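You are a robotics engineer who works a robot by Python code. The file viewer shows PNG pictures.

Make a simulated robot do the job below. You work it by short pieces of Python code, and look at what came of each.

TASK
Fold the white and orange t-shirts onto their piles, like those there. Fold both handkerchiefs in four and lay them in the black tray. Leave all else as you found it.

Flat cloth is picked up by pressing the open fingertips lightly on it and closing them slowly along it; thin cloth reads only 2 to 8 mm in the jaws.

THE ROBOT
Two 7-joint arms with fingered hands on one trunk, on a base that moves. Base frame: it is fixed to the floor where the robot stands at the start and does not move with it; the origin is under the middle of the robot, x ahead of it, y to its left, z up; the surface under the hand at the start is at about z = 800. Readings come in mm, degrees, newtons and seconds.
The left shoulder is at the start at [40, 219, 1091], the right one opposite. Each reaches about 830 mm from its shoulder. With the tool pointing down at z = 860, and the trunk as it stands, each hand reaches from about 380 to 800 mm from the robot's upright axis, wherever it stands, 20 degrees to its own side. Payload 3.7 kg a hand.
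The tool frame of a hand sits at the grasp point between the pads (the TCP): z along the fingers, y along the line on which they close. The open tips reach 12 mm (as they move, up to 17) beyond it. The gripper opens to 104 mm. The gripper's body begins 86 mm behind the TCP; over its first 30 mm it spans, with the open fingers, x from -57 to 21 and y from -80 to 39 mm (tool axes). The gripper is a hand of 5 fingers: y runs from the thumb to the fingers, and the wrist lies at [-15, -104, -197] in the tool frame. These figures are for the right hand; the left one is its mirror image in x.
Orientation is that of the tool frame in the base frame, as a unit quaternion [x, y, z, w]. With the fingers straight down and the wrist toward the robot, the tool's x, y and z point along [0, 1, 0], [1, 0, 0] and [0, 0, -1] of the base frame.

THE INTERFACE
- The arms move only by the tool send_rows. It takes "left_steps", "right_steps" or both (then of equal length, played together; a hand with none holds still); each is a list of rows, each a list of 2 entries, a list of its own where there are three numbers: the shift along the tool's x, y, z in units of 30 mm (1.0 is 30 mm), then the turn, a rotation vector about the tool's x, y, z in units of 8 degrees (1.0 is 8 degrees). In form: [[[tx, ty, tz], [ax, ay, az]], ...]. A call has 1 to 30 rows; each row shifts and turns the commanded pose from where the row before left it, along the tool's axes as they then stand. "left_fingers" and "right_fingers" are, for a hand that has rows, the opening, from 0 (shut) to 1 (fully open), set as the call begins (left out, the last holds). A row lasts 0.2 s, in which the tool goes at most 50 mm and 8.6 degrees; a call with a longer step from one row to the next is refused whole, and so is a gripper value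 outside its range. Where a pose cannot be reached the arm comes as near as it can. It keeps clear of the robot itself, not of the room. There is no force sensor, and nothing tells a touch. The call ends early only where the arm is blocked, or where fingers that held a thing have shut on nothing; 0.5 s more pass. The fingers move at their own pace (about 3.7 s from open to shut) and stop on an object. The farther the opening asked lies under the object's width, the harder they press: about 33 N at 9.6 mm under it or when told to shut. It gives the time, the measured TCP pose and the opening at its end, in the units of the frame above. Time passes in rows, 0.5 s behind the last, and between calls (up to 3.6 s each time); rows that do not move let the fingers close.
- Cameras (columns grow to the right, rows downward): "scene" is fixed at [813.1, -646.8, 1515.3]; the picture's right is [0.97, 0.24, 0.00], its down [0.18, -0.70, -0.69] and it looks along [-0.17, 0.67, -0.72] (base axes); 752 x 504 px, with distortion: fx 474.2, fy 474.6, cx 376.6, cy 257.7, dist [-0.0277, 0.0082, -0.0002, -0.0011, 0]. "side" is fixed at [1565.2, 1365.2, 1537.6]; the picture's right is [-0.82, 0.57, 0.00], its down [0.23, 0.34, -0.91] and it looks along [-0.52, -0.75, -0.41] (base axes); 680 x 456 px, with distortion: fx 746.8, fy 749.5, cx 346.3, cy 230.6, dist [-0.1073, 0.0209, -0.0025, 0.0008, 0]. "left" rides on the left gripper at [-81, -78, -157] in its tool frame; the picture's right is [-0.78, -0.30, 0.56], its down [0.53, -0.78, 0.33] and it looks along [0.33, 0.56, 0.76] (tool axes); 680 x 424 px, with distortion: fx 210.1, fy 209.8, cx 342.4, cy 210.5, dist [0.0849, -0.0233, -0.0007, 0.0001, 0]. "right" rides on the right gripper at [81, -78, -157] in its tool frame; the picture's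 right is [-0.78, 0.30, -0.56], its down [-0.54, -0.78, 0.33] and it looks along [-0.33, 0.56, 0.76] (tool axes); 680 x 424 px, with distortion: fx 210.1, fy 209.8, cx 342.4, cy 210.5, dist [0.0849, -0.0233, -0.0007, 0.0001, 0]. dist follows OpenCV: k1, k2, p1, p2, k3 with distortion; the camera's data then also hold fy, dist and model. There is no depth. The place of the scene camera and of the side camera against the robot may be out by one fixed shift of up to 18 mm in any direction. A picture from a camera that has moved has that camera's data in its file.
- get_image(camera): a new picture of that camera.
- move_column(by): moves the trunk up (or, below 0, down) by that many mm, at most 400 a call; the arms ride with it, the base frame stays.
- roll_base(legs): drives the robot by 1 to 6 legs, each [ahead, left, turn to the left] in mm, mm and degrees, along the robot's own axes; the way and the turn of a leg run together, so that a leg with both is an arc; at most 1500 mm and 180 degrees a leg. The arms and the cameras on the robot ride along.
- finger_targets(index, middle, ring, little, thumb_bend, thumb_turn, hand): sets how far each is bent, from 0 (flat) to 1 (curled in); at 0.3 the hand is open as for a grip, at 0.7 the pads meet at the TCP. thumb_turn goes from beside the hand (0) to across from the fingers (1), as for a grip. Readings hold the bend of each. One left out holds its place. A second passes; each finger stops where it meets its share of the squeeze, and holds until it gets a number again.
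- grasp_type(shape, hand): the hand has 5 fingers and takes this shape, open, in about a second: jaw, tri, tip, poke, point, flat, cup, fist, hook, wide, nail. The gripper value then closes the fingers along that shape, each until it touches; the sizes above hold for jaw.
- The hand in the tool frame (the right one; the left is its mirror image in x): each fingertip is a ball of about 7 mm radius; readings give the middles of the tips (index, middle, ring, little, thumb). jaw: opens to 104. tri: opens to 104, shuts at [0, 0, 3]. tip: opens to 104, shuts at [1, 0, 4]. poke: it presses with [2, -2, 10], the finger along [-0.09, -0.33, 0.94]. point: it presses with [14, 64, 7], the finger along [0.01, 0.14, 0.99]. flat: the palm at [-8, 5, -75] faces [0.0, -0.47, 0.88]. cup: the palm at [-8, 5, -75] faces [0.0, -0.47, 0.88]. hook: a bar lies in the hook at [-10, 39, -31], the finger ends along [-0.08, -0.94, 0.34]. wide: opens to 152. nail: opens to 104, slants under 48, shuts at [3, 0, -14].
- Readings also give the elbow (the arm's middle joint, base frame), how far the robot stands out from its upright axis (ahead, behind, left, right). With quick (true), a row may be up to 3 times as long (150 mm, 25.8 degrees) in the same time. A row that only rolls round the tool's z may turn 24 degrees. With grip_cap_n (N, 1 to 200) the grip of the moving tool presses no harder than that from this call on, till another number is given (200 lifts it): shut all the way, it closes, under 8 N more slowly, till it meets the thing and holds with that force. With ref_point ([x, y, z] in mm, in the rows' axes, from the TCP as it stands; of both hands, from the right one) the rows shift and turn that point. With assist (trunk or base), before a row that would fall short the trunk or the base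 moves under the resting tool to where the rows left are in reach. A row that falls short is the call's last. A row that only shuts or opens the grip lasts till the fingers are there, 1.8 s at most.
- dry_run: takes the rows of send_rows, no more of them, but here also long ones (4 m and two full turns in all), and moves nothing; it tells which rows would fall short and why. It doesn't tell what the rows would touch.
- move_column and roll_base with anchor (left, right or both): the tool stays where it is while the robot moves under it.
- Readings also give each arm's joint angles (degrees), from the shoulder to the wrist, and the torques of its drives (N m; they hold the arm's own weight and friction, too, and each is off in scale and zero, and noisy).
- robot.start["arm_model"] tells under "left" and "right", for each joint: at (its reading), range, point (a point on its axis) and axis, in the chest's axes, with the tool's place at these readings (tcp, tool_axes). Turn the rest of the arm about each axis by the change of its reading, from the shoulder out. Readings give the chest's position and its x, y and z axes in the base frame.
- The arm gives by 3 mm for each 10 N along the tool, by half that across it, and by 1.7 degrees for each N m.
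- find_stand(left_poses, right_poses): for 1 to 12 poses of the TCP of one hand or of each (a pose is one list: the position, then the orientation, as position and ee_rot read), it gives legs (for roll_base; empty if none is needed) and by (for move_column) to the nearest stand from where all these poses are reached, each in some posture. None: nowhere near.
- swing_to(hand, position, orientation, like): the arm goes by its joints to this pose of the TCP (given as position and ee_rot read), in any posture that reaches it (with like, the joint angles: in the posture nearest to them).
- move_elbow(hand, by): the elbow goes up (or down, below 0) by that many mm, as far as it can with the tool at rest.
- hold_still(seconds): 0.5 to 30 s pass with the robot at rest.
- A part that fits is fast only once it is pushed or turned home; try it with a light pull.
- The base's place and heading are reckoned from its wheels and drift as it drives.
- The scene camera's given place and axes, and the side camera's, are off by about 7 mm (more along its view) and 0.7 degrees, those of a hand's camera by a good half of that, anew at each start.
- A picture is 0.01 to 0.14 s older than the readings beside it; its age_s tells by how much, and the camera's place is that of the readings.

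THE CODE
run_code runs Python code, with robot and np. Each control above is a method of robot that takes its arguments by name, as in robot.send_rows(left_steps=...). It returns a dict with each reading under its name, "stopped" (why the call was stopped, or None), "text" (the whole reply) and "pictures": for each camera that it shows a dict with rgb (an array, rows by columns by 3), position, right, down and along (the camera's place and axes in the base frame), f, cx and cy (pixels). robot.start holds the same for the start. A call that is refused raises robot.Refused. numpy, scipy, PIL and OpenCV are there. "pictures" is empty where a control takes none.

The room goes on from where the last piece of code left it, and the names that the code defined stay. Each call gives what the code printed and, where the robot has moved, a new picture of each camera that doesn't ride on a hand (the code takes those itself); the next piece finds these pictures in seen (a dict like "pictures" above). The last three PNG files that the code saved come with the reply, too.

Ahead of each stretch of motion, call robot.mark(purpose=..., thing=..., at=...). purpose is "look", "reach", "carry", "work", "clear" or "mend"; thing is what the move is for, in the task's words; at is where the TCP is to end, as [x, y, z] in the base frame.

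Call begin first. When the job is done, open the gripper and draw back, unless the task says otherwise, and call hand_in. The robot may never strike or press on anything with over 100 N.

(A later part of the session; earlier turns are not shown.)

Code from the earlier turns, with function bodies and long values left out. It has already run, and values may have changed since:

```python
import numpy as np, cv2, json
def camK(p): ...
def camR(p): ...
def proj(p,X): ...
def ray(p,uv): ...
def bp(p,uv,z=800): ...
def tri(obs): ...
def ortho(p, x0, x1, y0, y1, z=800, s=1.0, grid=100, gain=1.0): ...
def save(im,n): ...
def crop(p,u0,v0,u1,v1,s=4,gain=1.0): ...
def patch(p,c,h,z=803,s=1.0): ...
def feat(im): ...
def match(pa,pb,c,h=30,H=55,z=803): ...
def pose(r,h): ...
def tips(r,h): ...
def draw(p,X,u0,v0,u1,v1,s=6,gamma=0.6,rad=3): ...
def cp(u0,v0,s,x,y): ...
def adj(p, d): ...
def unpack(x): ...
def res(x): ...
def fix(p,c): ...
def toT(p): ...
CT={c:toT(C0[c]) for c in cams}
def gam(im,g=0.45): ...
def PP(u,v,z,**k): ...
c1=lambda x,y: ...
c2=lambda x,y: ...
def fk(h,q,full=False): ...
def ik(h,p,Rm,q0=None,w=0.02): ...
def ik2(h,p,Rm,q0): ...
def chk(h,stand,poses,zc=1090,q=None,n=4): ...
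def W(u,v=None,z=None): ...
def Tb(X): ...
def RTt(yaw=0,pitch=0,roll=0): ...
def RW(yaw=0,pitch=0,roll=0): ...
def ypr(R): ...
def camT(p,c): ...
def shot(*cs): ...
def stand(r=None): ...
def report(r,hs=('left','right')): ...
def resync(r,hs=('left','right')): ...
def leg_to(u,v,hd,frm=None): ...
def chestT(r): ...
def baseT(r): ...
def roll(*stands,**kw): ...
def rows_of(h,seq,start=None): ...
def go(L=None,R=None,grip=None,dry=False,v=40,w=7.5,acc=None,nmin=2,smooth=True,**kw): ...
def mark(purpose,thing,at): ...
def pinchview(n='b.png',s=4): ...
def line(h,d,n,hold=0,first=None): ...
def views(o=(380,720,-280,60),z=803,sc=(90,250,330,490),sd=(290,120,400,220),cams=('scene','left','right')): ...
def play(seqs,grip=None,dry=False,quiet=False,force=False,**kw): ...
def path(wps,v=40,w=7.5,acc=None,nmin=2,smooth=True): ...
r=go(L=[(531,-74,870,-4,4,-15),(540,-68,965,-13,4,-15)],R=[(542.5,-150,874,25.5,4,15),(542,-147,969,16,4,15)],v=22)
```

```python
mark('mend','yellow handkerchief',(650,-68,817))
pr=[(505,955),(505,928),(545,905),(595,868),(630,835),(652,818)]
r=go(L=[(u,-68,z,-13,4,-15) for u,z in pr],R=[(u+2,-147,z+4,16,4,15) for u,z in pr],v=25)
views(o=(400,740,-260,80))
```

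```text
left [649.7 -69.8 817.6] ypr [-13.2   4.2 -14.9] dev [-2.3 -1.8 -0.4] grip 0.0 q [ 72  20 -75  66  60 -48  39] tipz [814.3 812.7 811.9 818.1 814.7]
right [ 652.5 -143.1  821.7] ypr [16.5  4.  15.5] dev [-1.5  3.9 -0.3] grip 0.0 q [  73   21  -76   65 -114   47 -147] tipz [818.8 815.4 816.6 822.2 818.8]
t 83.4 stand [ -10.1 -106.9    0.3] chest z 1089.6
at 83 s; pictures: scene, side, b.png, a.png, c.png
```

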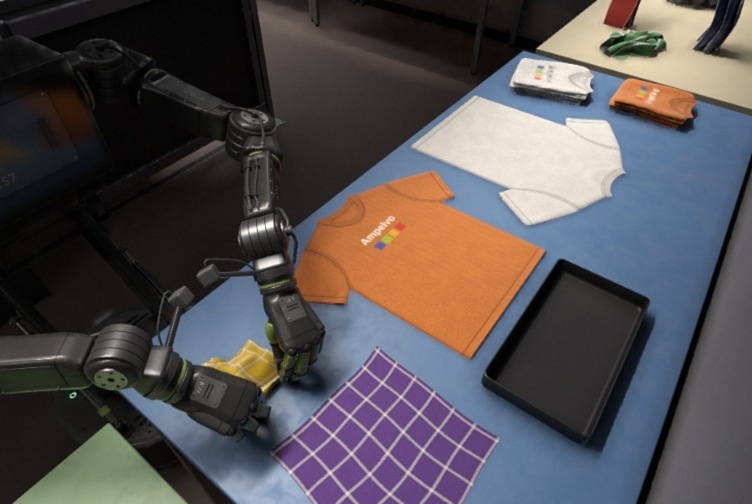

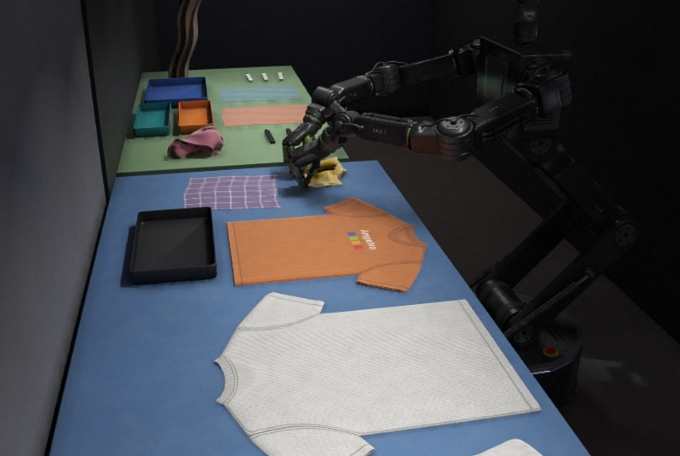

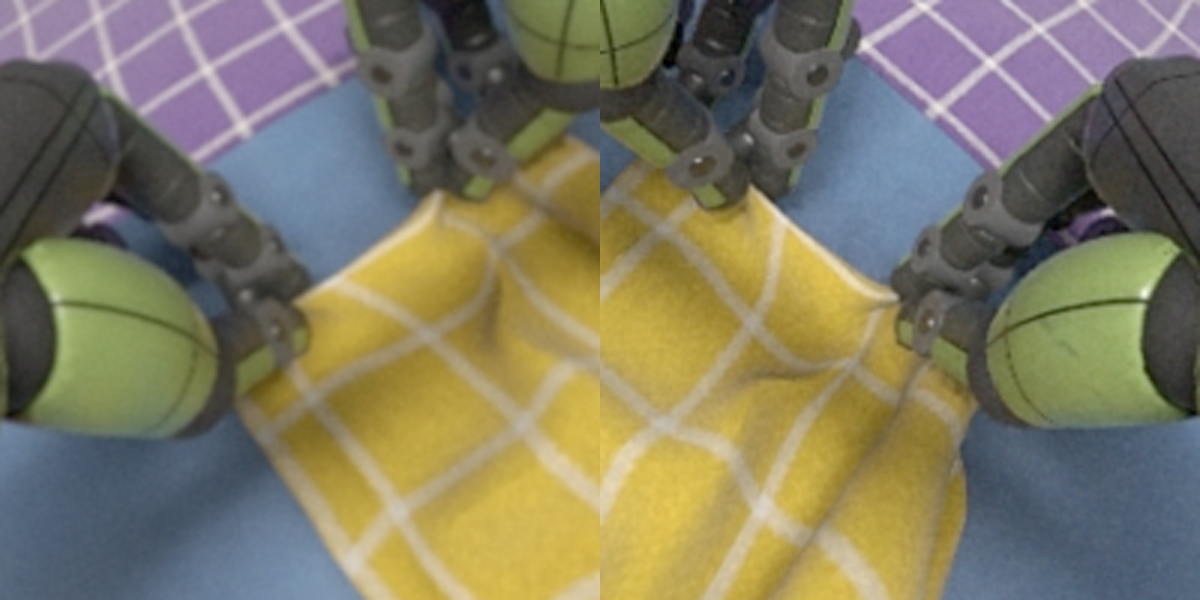

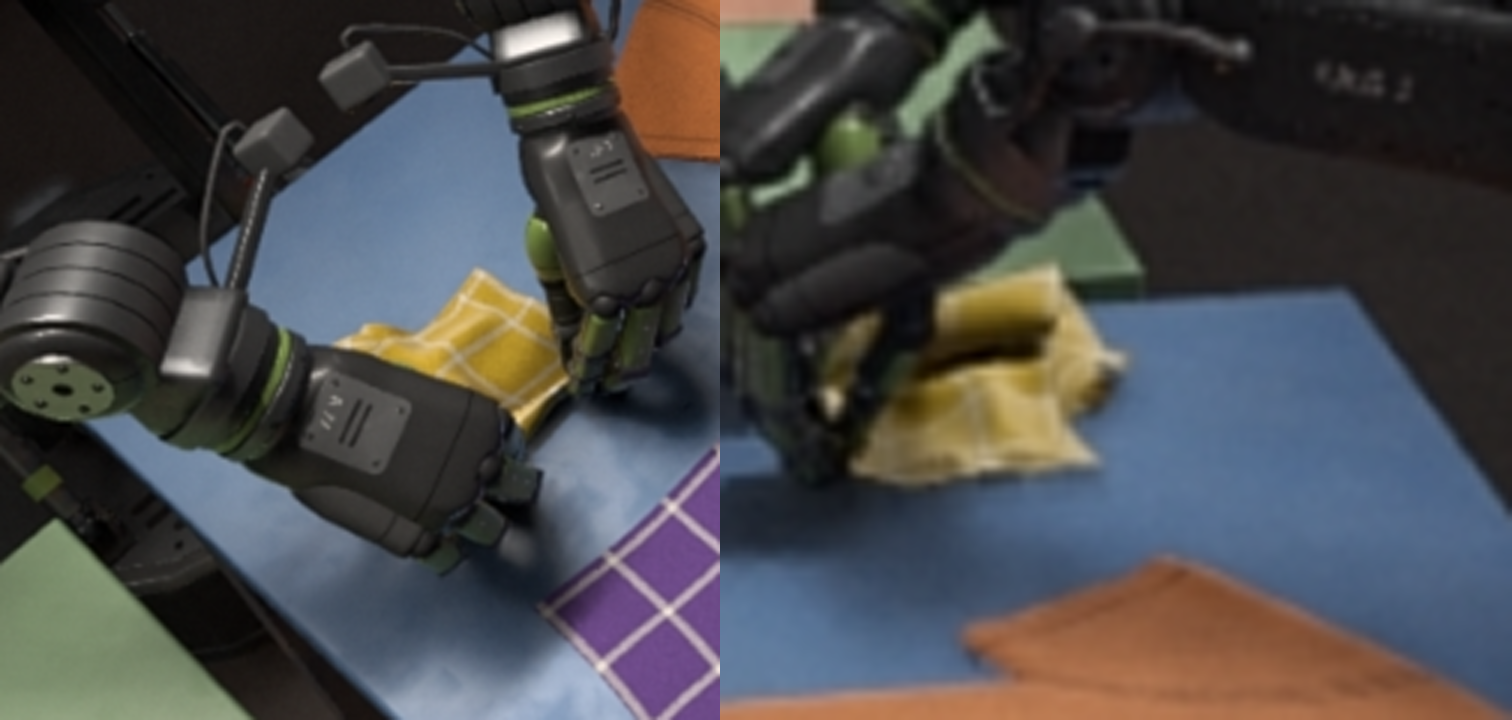

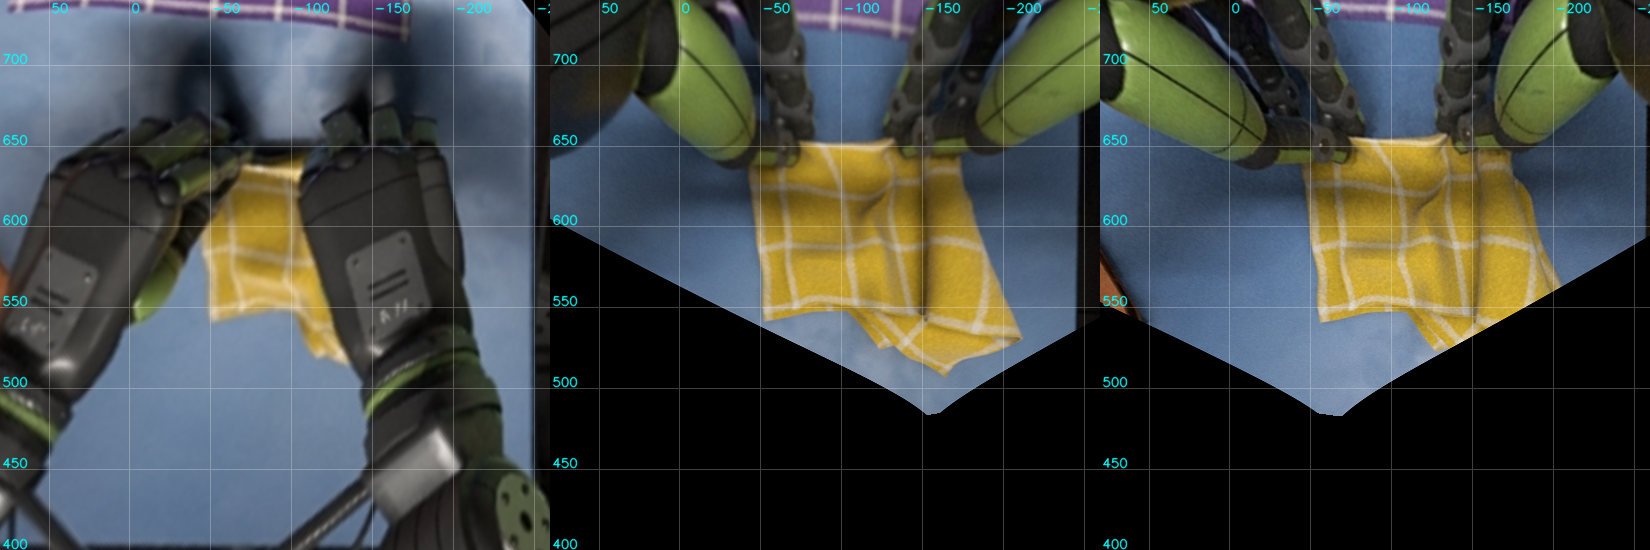

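```python
mark('mend','yellow handkerchief',(580,-40,880))
r=play({'left':line('left',(4,0,2),4),'right':line('right',(4,0,2),4)},grip=26)
r=go(L=[(655,-62,850,-15,3,-12),(575,-40,885,-35,0,-3)],R=[(657,-153,854,15,3,12),(545,-190,895,5,0,4)],v=30)
shot('scene','side','left','right')
save(np.hstack([ortho(CT[c],470,690,-250,-20,z=806,s=2.4,grid=20) for c in('scene','left','right')]),'c.png')
save(gam(np.hstack([crop(CT['scene'],160,300,300,430,s=6),crop(CT['side'],290,140,360,205,s=12)]),0.7),'a.png')
save(gam(np.hstack([crop(CT['left'],300,110,560,370,s=3.2),crop(CT['right'],140,60,400,320,s=3.2)]),0.7),'b.png')
```

```text
left [655.1 -67.2 819.2] ypr [-13.1   4.1 -14.7] dev [-0.9  0.8 -0.8] grip 27.3 q [ 72  20 -75  64  60 -48  37] tipz [817.8 814.  812.6 821.7 814.9]
right [ 657.6 -145.5  823.9] ypr [16.4  4.1 15.2] dev [-0.4  1.5 -0.1] grip 28.4 q [  74   21  -76   63 -113   47 -149] tipz [822.9 819.2 817.9 825.5 819.2]
t 84.5 stand [ -10.1 -106.9    0.3] chest z 1089.5
left [573.1 -39.1 884.9] ypr [-35.1   0.1  -2.8] dev [-1.9  0.9 -0.1] grip 27.5 q [ 80  31 -76  86  71 -62  20] tipz [880.7 880.4 882.8 895.  881.9]
right [ 544.5 -189.1  894.7] ypr [4.9 0.3 4.5] dev [-0.5  0.9 -0.3] grip 28.4 q [  82   34  -79  101 -127   76 -115] tipz [891.5 889.8 892.4 903.1 891.4]
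t 86.6 stand [ -10.1 -106.9    0.3] chest z 1090.5
at 87 s; pictures: scene, side, c.png, a.png, b.png
```

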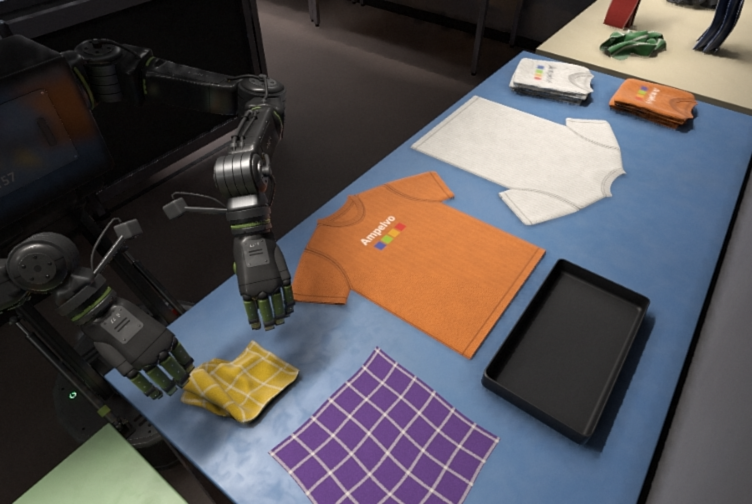

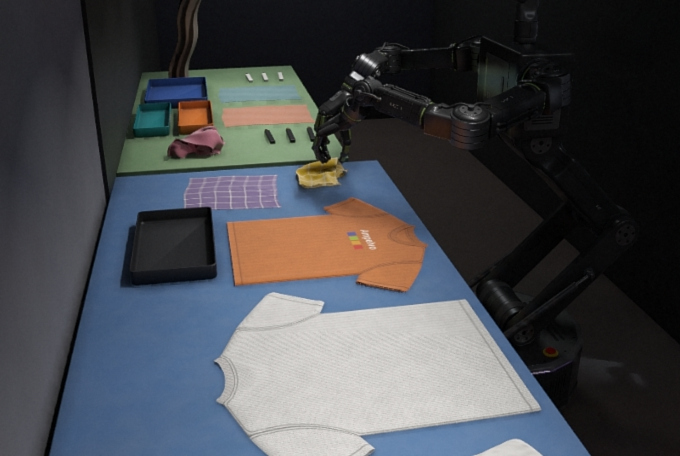

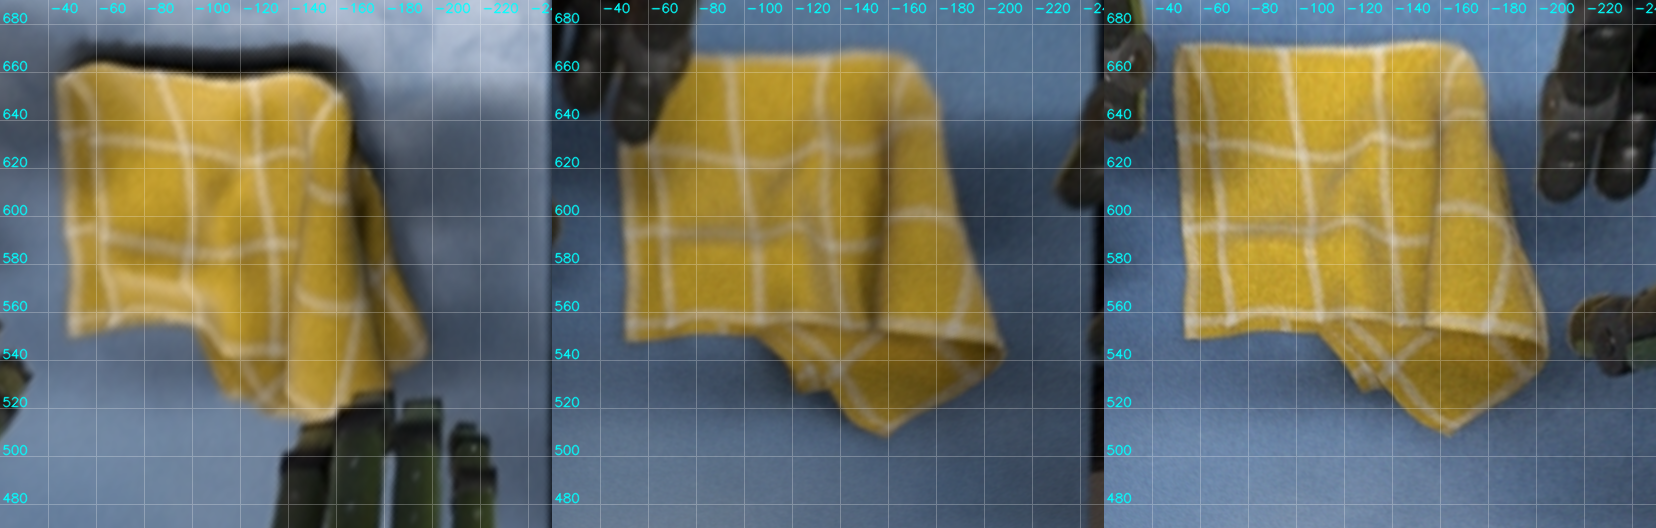

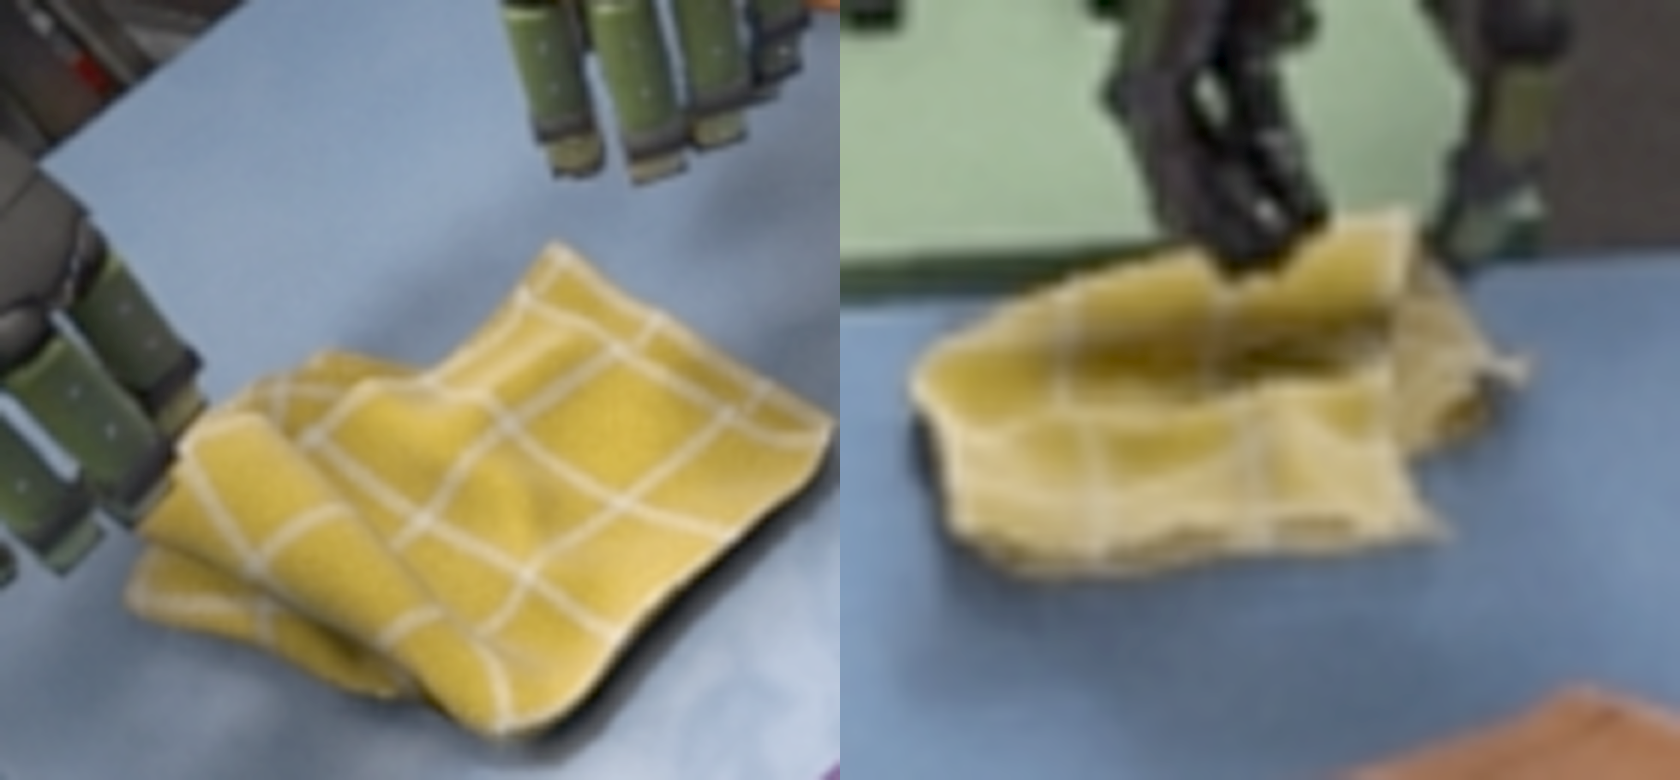

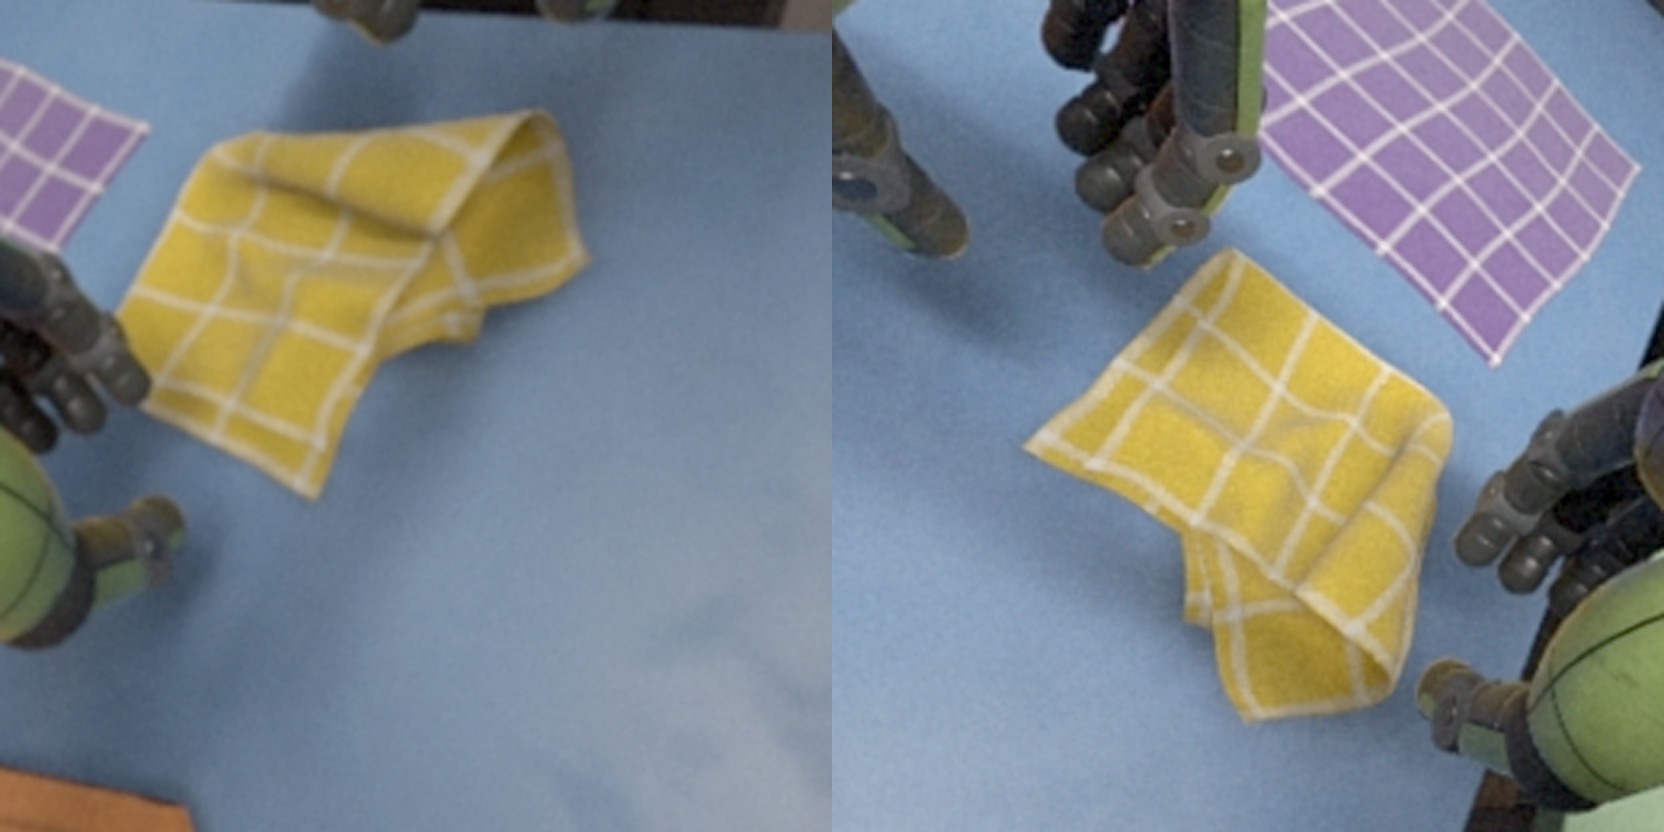

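```python
mark('mend','yellow handkerchief',(572,-74,807.5))
r=go(L=[(571,-68,850,-41,0,0),(572,-74,828,-43,0,0),(572,-74,807.5,-43,0,0)],R=[(500,-215,890,5,0,4)],v=15)
r=play({'left':line('left',(0,0,0),6)},grip=0)
print(r['left_fingertips'])
r=go(L=[(575,-72,850,-40,0,0),(612,-62,915,-30,0,0)],v=22)
shot('scene','side','left','right')
save(np.hstack([ortho(CT[c],470,690,-250,-20,z=806,s=2.4,grid=20) for c in('scene','left','right')]),'c.png')
save(gam(np.hstack([crop(CT['scene'],160,290,310,430,s=5),crop(CT['side'],285,130,365,200,s=10)]),0.7),'a.png')
save(gam(np.hstack([crop(CT['left'],300,110,560,370,s=3.2),crop(CT['right'],140,30,400,290,s=3.2)]),0.7),'b.png')
```

```text
left [571.3 -74.3 811.3] ypr [-42.8   0.3   0.4] dev [-0.7 -0.3  3.8] grip 27.0 q [ 74  25 -80  81  66 -54  14] tipz [806.9 808.1 810.8 823.8 808.3]
right [ 499.4 -214.7  888.9] ypr [4.9 0.3 4.5] dev [-0.6  0.3 -1.1] grip 28.4 q [  80   42  -79  113 -128   78 -111] tipz [885.7 884.  886.6 897.3 885.6]
t 88.7 stand [ -10.1 -106.9    0.3] chest z 1090.9
left [572.2 -74.5 811.1] ypr [-42.8   0.2   0.3] dev [ 0.2 -0.5  3.6] grip 0.0 q [ 74  25 -80  81  67 -54  14] tipz [806.2 808.8 811.8 822.9 809.4]
t 91.6 stand [ -10.1 -106.9    0.3] chest z 1090.9
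[[-6.3, 2.0, 4.9], [11.2, -1.0, 2.4], [26.8, 0.2, -0.6], [41.7, 0.7, -11.6], [0.6, 0.7, 1.7]]
left [609.9 -62.  914.6] ypr [-29.8  -0.    0.3] dev [-2.1  0.  -0.4] grip 0.0 q [ 85  22 -77  76  68 -65  24] tipz [909.7 910.5 914.8 927.1 912.5]
t 93.7 stand [ -10.1 -106.9    0.3] chest z 1090.7
at 94 s; pictures: scene, side, c.png, a.png, b.png
```

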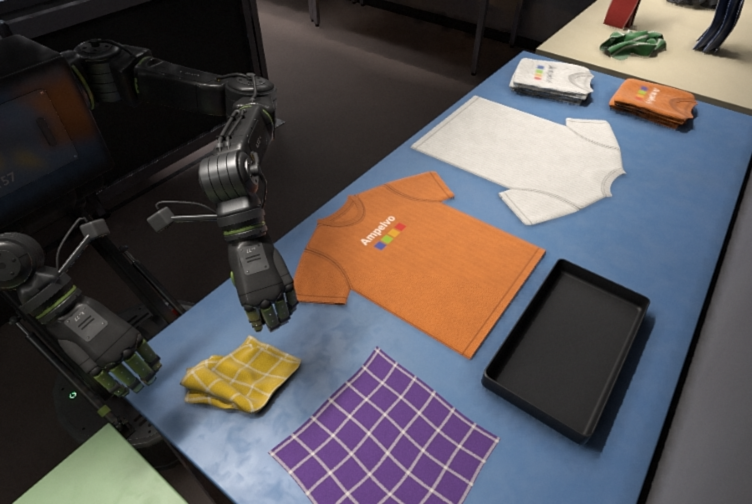

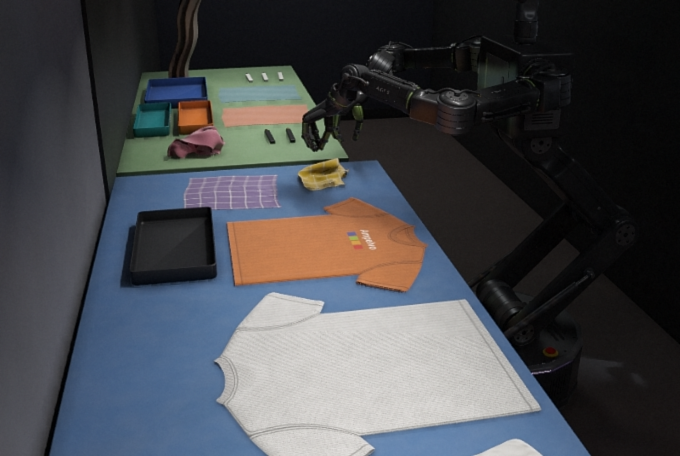

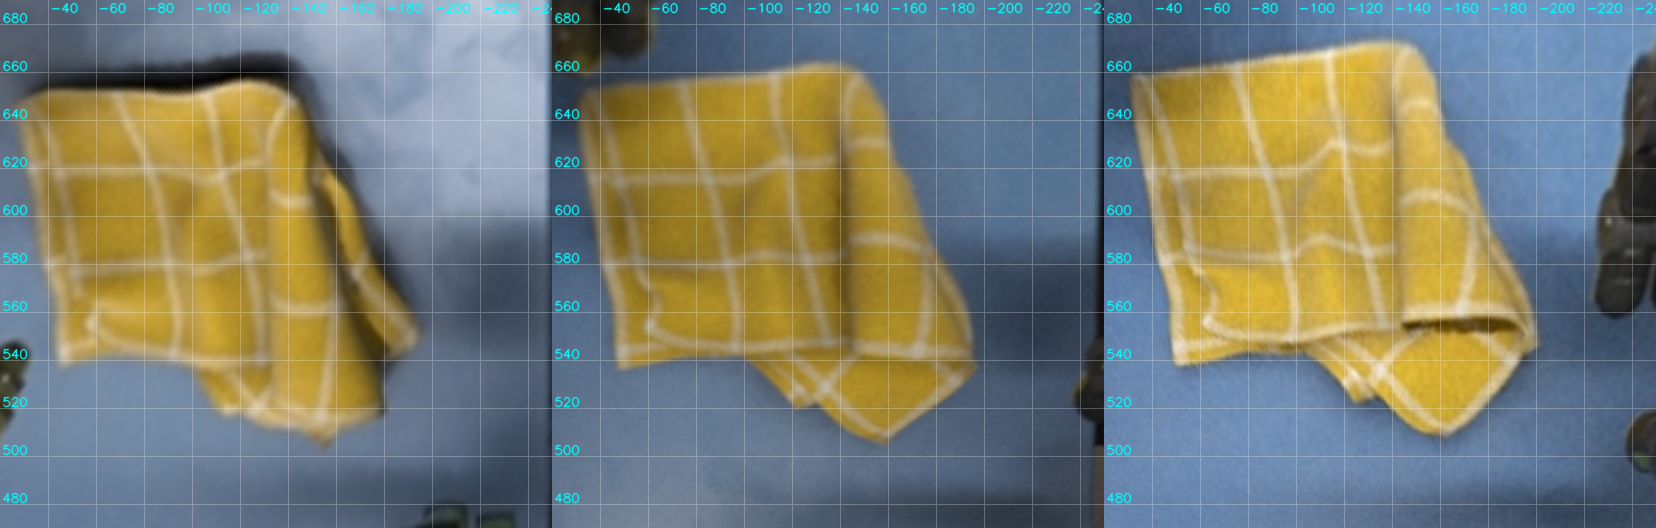

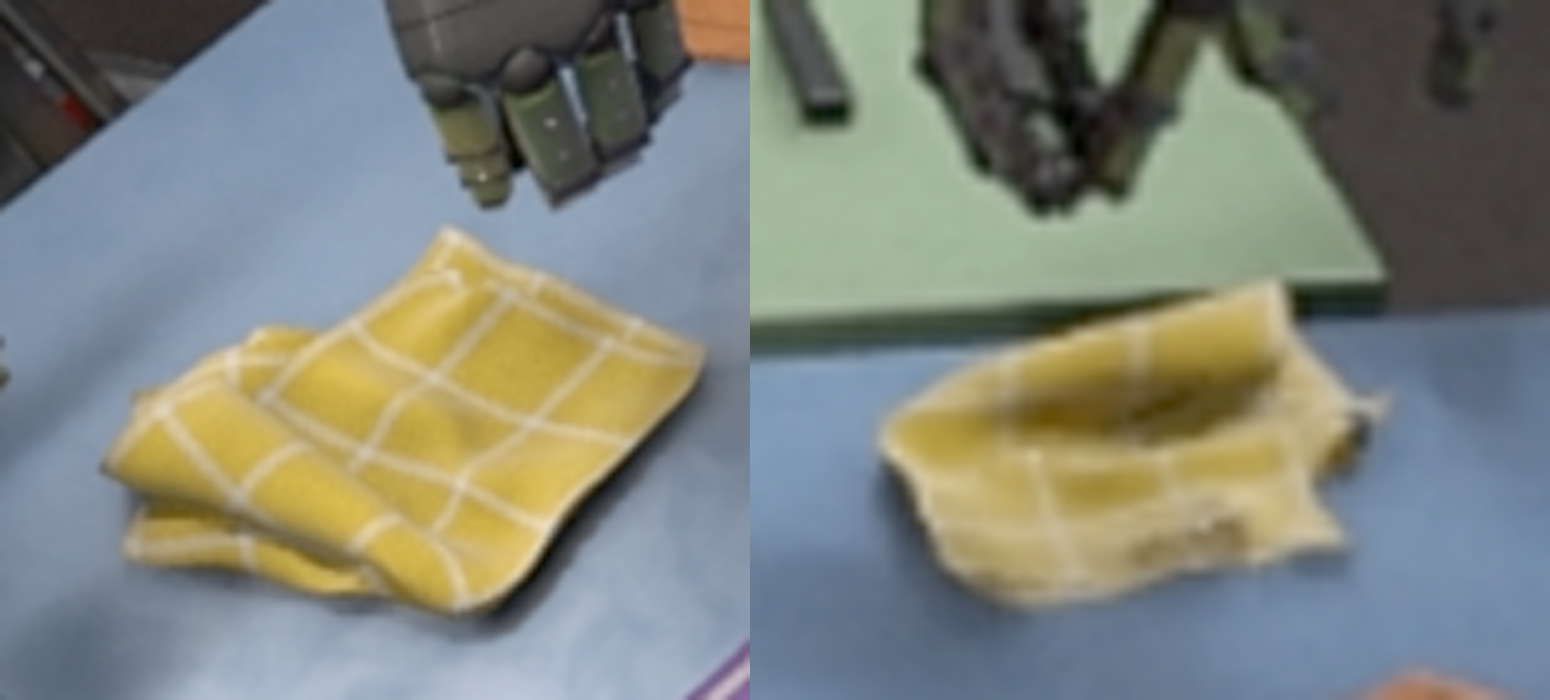

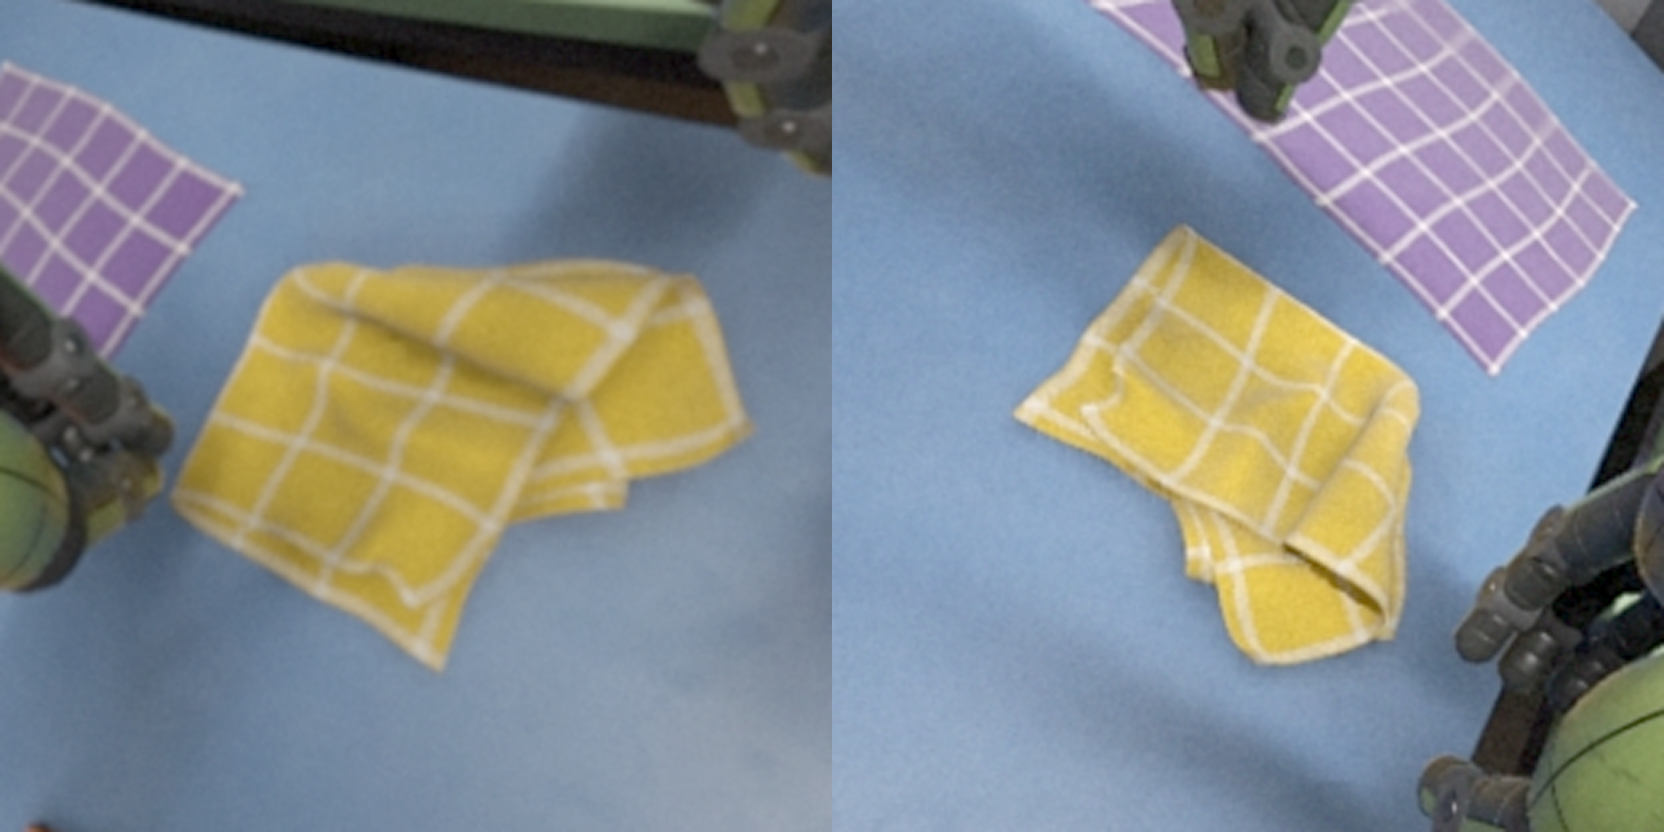

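```python
mark('mend','yellow handkerchief',(584,-66,808))
r=go(L=[(595,-60,870,-8,1,0),(585,-67,832,8,2,0),(585,-67,808,10,2,0)],v=20,grip=32)
shot('left'); A=ortho(CT['left'],510,660,-150,0,z=803,s=5,grid=10)
for t in Tb(tips(r,'left')): cv2.circle(A,(int((0-t[1])*5),int((660-t[0])*5)),5,(255,0,0),-1)
r=play({'left':line('left',(0,0,0),7)},grip=0)
print(r['left_fingertips'])
r=go(L=[(586,-67,840,10,2,0)],v=15)
shot('scene','side','left','right')
save(np.hstack([A,gam(crop(CT['left'],290,170,440,320,s=5),0.7)]),'c.png')
save(gam(np.hstack([crop(CT['scene'],160,290,310,430,s=5),crop(CT['side'],285,130,365,200,s=10)]),0.7),'a.png')
save(gam(crop(CT['right'],140,30,400,290,s=3.2),0.7),'b.png')
```

```text
left [583.8 -67.2 812.5] ypr [10.2  2.1  0.1] dev [-1.2 -0.2  4.5] grip 33.3 q [ 76  16 -86  82  38 -80  79] tipz [809.3 809.4 812.7 825.4 808.6]
t 96.0 stand [ -10.2 -106.9    0.3] chest z 1089.8
left [585.  -67.6 812.4] ypr [10.2  2.6  0.1] dev [-0.  -0.6  4.4] grip 0.0 q [ 76  16 -86  83  38 -80  80] tipz [808.7 806.9 812.1 824.2 808.3]
t 99.2 stand [ -10.2 -106.9    0.3] chest z 1089.7
[[-6.8, 4.1, 3.9], [9.5, 1.4, 5.6], [28.0, 0.0, 0.4], [41.7, 1.8, -11.6], [-0.7, -10.1, 3.6]]
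left [584.4 -66.4 839.4] ypr [10.1  2.2  0.2] dev [-1.6  0.6 -0.6] grip 0.0 q [ 78  17 -84  84  40 -83  78] tipz [833.9 836.1 839.1 851.2 836.6]
t 100.5 stand [ -10.1 -106.9    0.3] chest z 1089.9
at 101 s; pictures: scene, side, c.png, a.png, b.png
```

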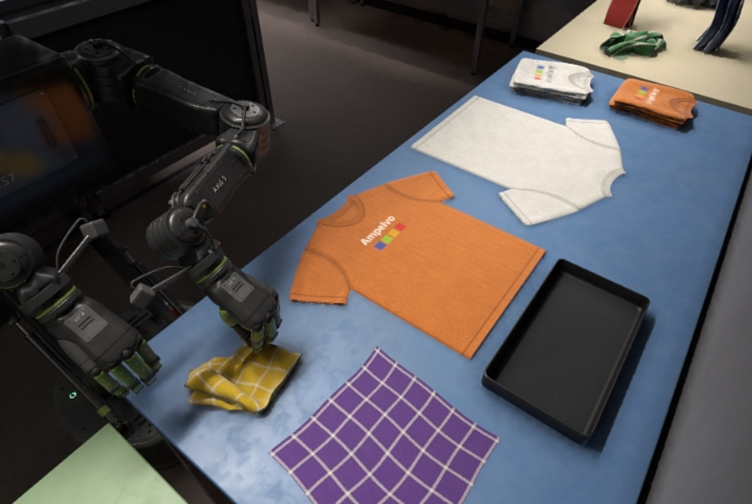

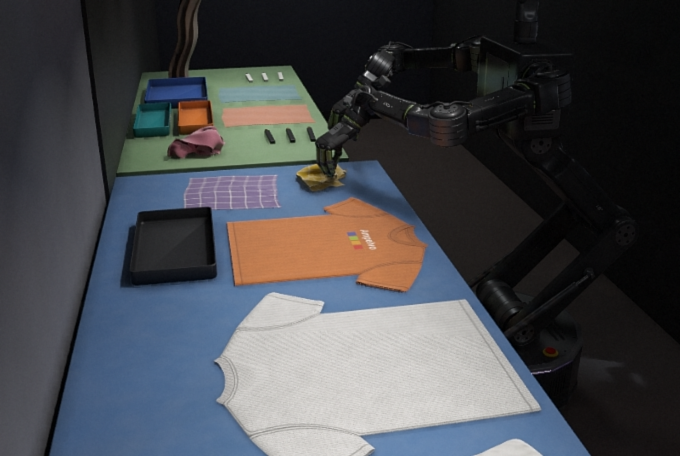

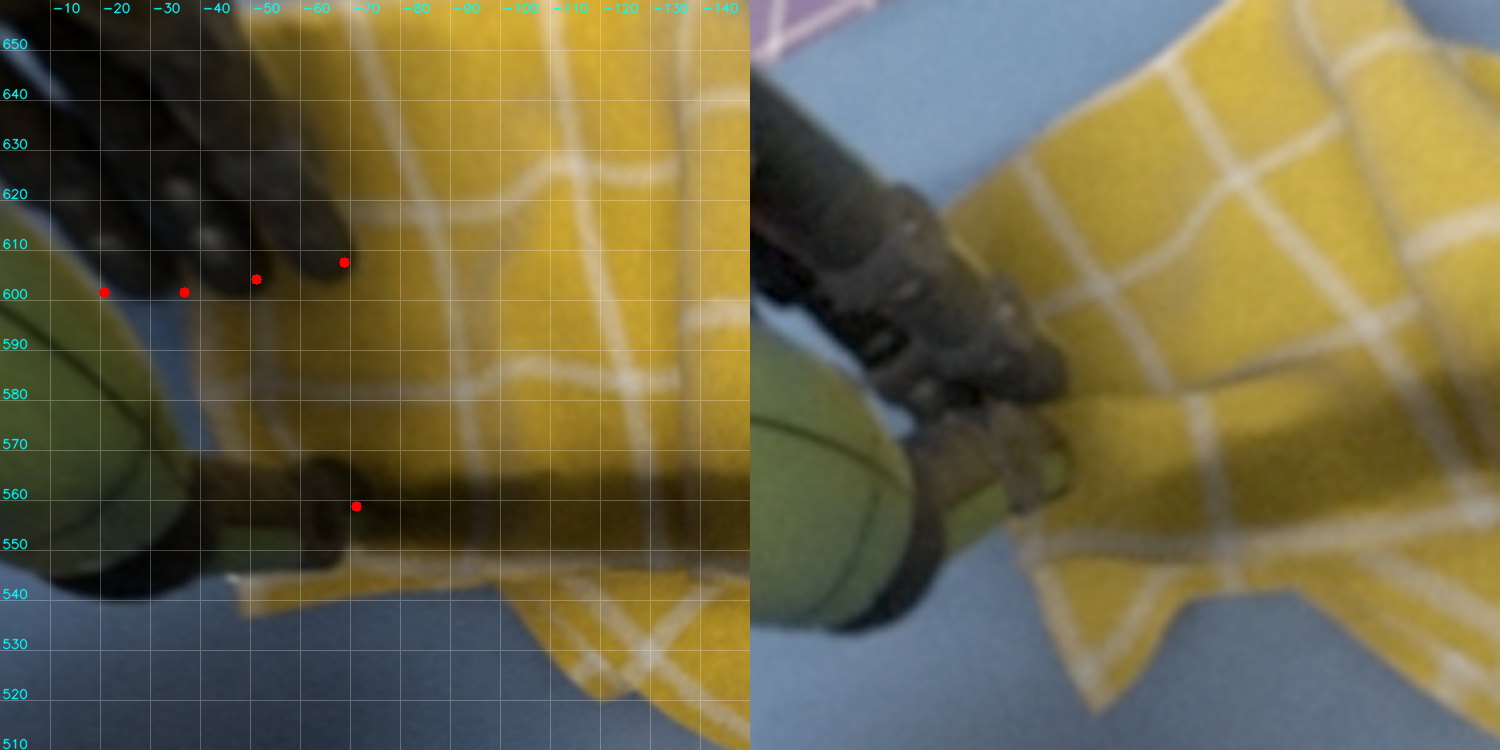

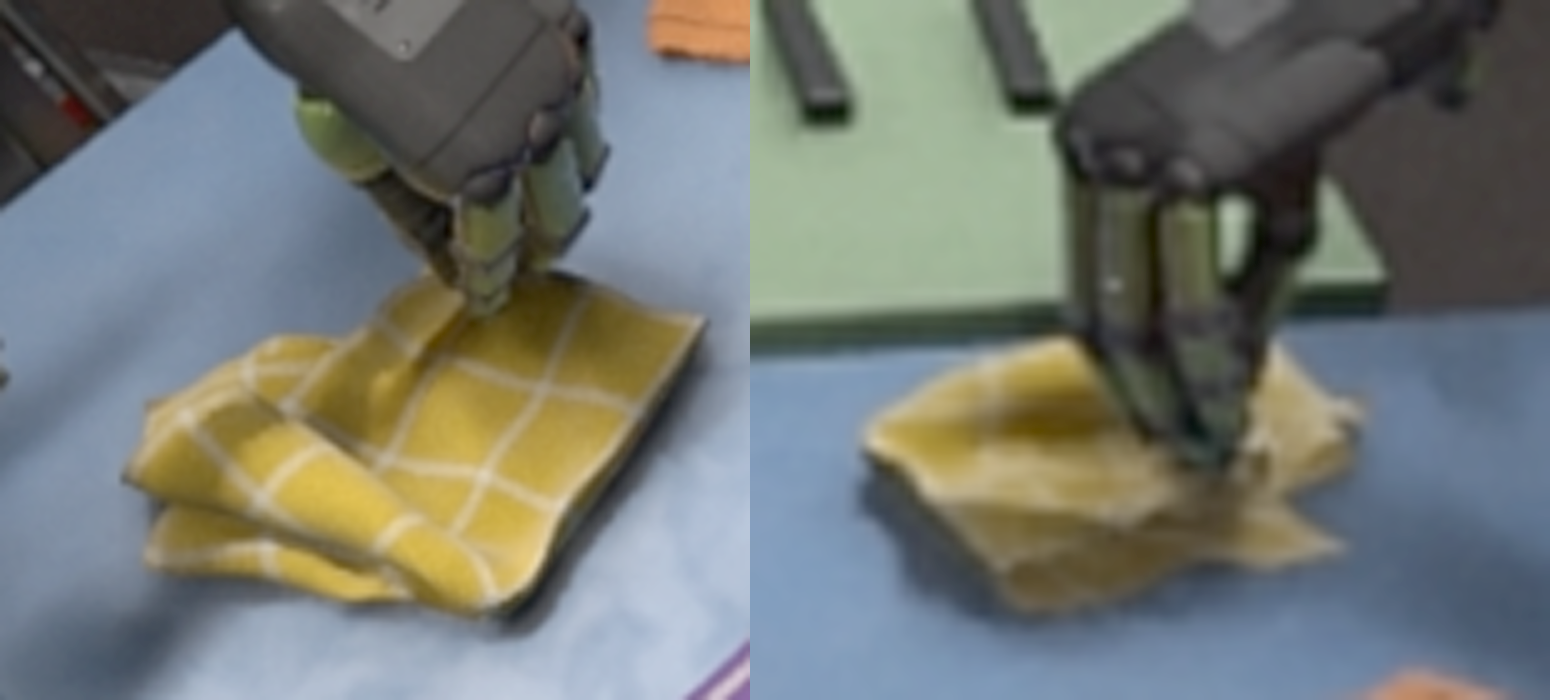

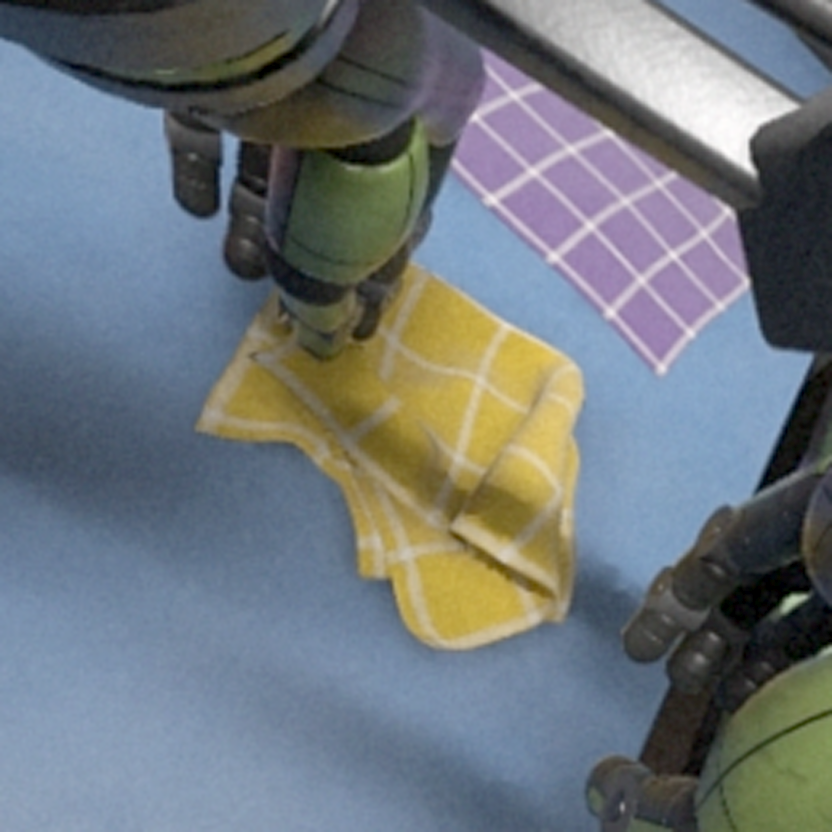

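```python
mark('mend','yellow handkerchief',(640,-75,915))
r=go(L=[(600,-68,880,5,2,-2),(640,-75,915,-5,2,-5)],v=22)
shot('scene','side','left','right')
save(np.hstack([ortho(CT[c],470,690,-250,-20,z=808,s=2.4,grid=20) for c in('scene','left','right')]),'c.png')
save(gam(np.hstack([crop(CT['scene'],160,290,310,430,s=5),crop(CT['side'],285,130,365,200,s=10)]),0.7),'a.png')
save(gam(np.hstack([crop(CT['left'],300,140,560,400,s=3.2),crop(CT['right'],140,30,400,290,s=3.2)]),0.7),'b.png')
```

```text
left [637.9 -74.9 914.9] ypr [-4.8  2.4 -4.9] dev [-2.1  0.1 -0.1] grip 0.0 q [ 84  17 -77  72  54 -70  53] tipz [910.  910.7 912.1 922.9 912.1]
t 102.5 stand [ -10.1 -106.9    0.3] chest z 1089.6
at 103 s; pictures: scene, side, c.png, a.png, b.png
```

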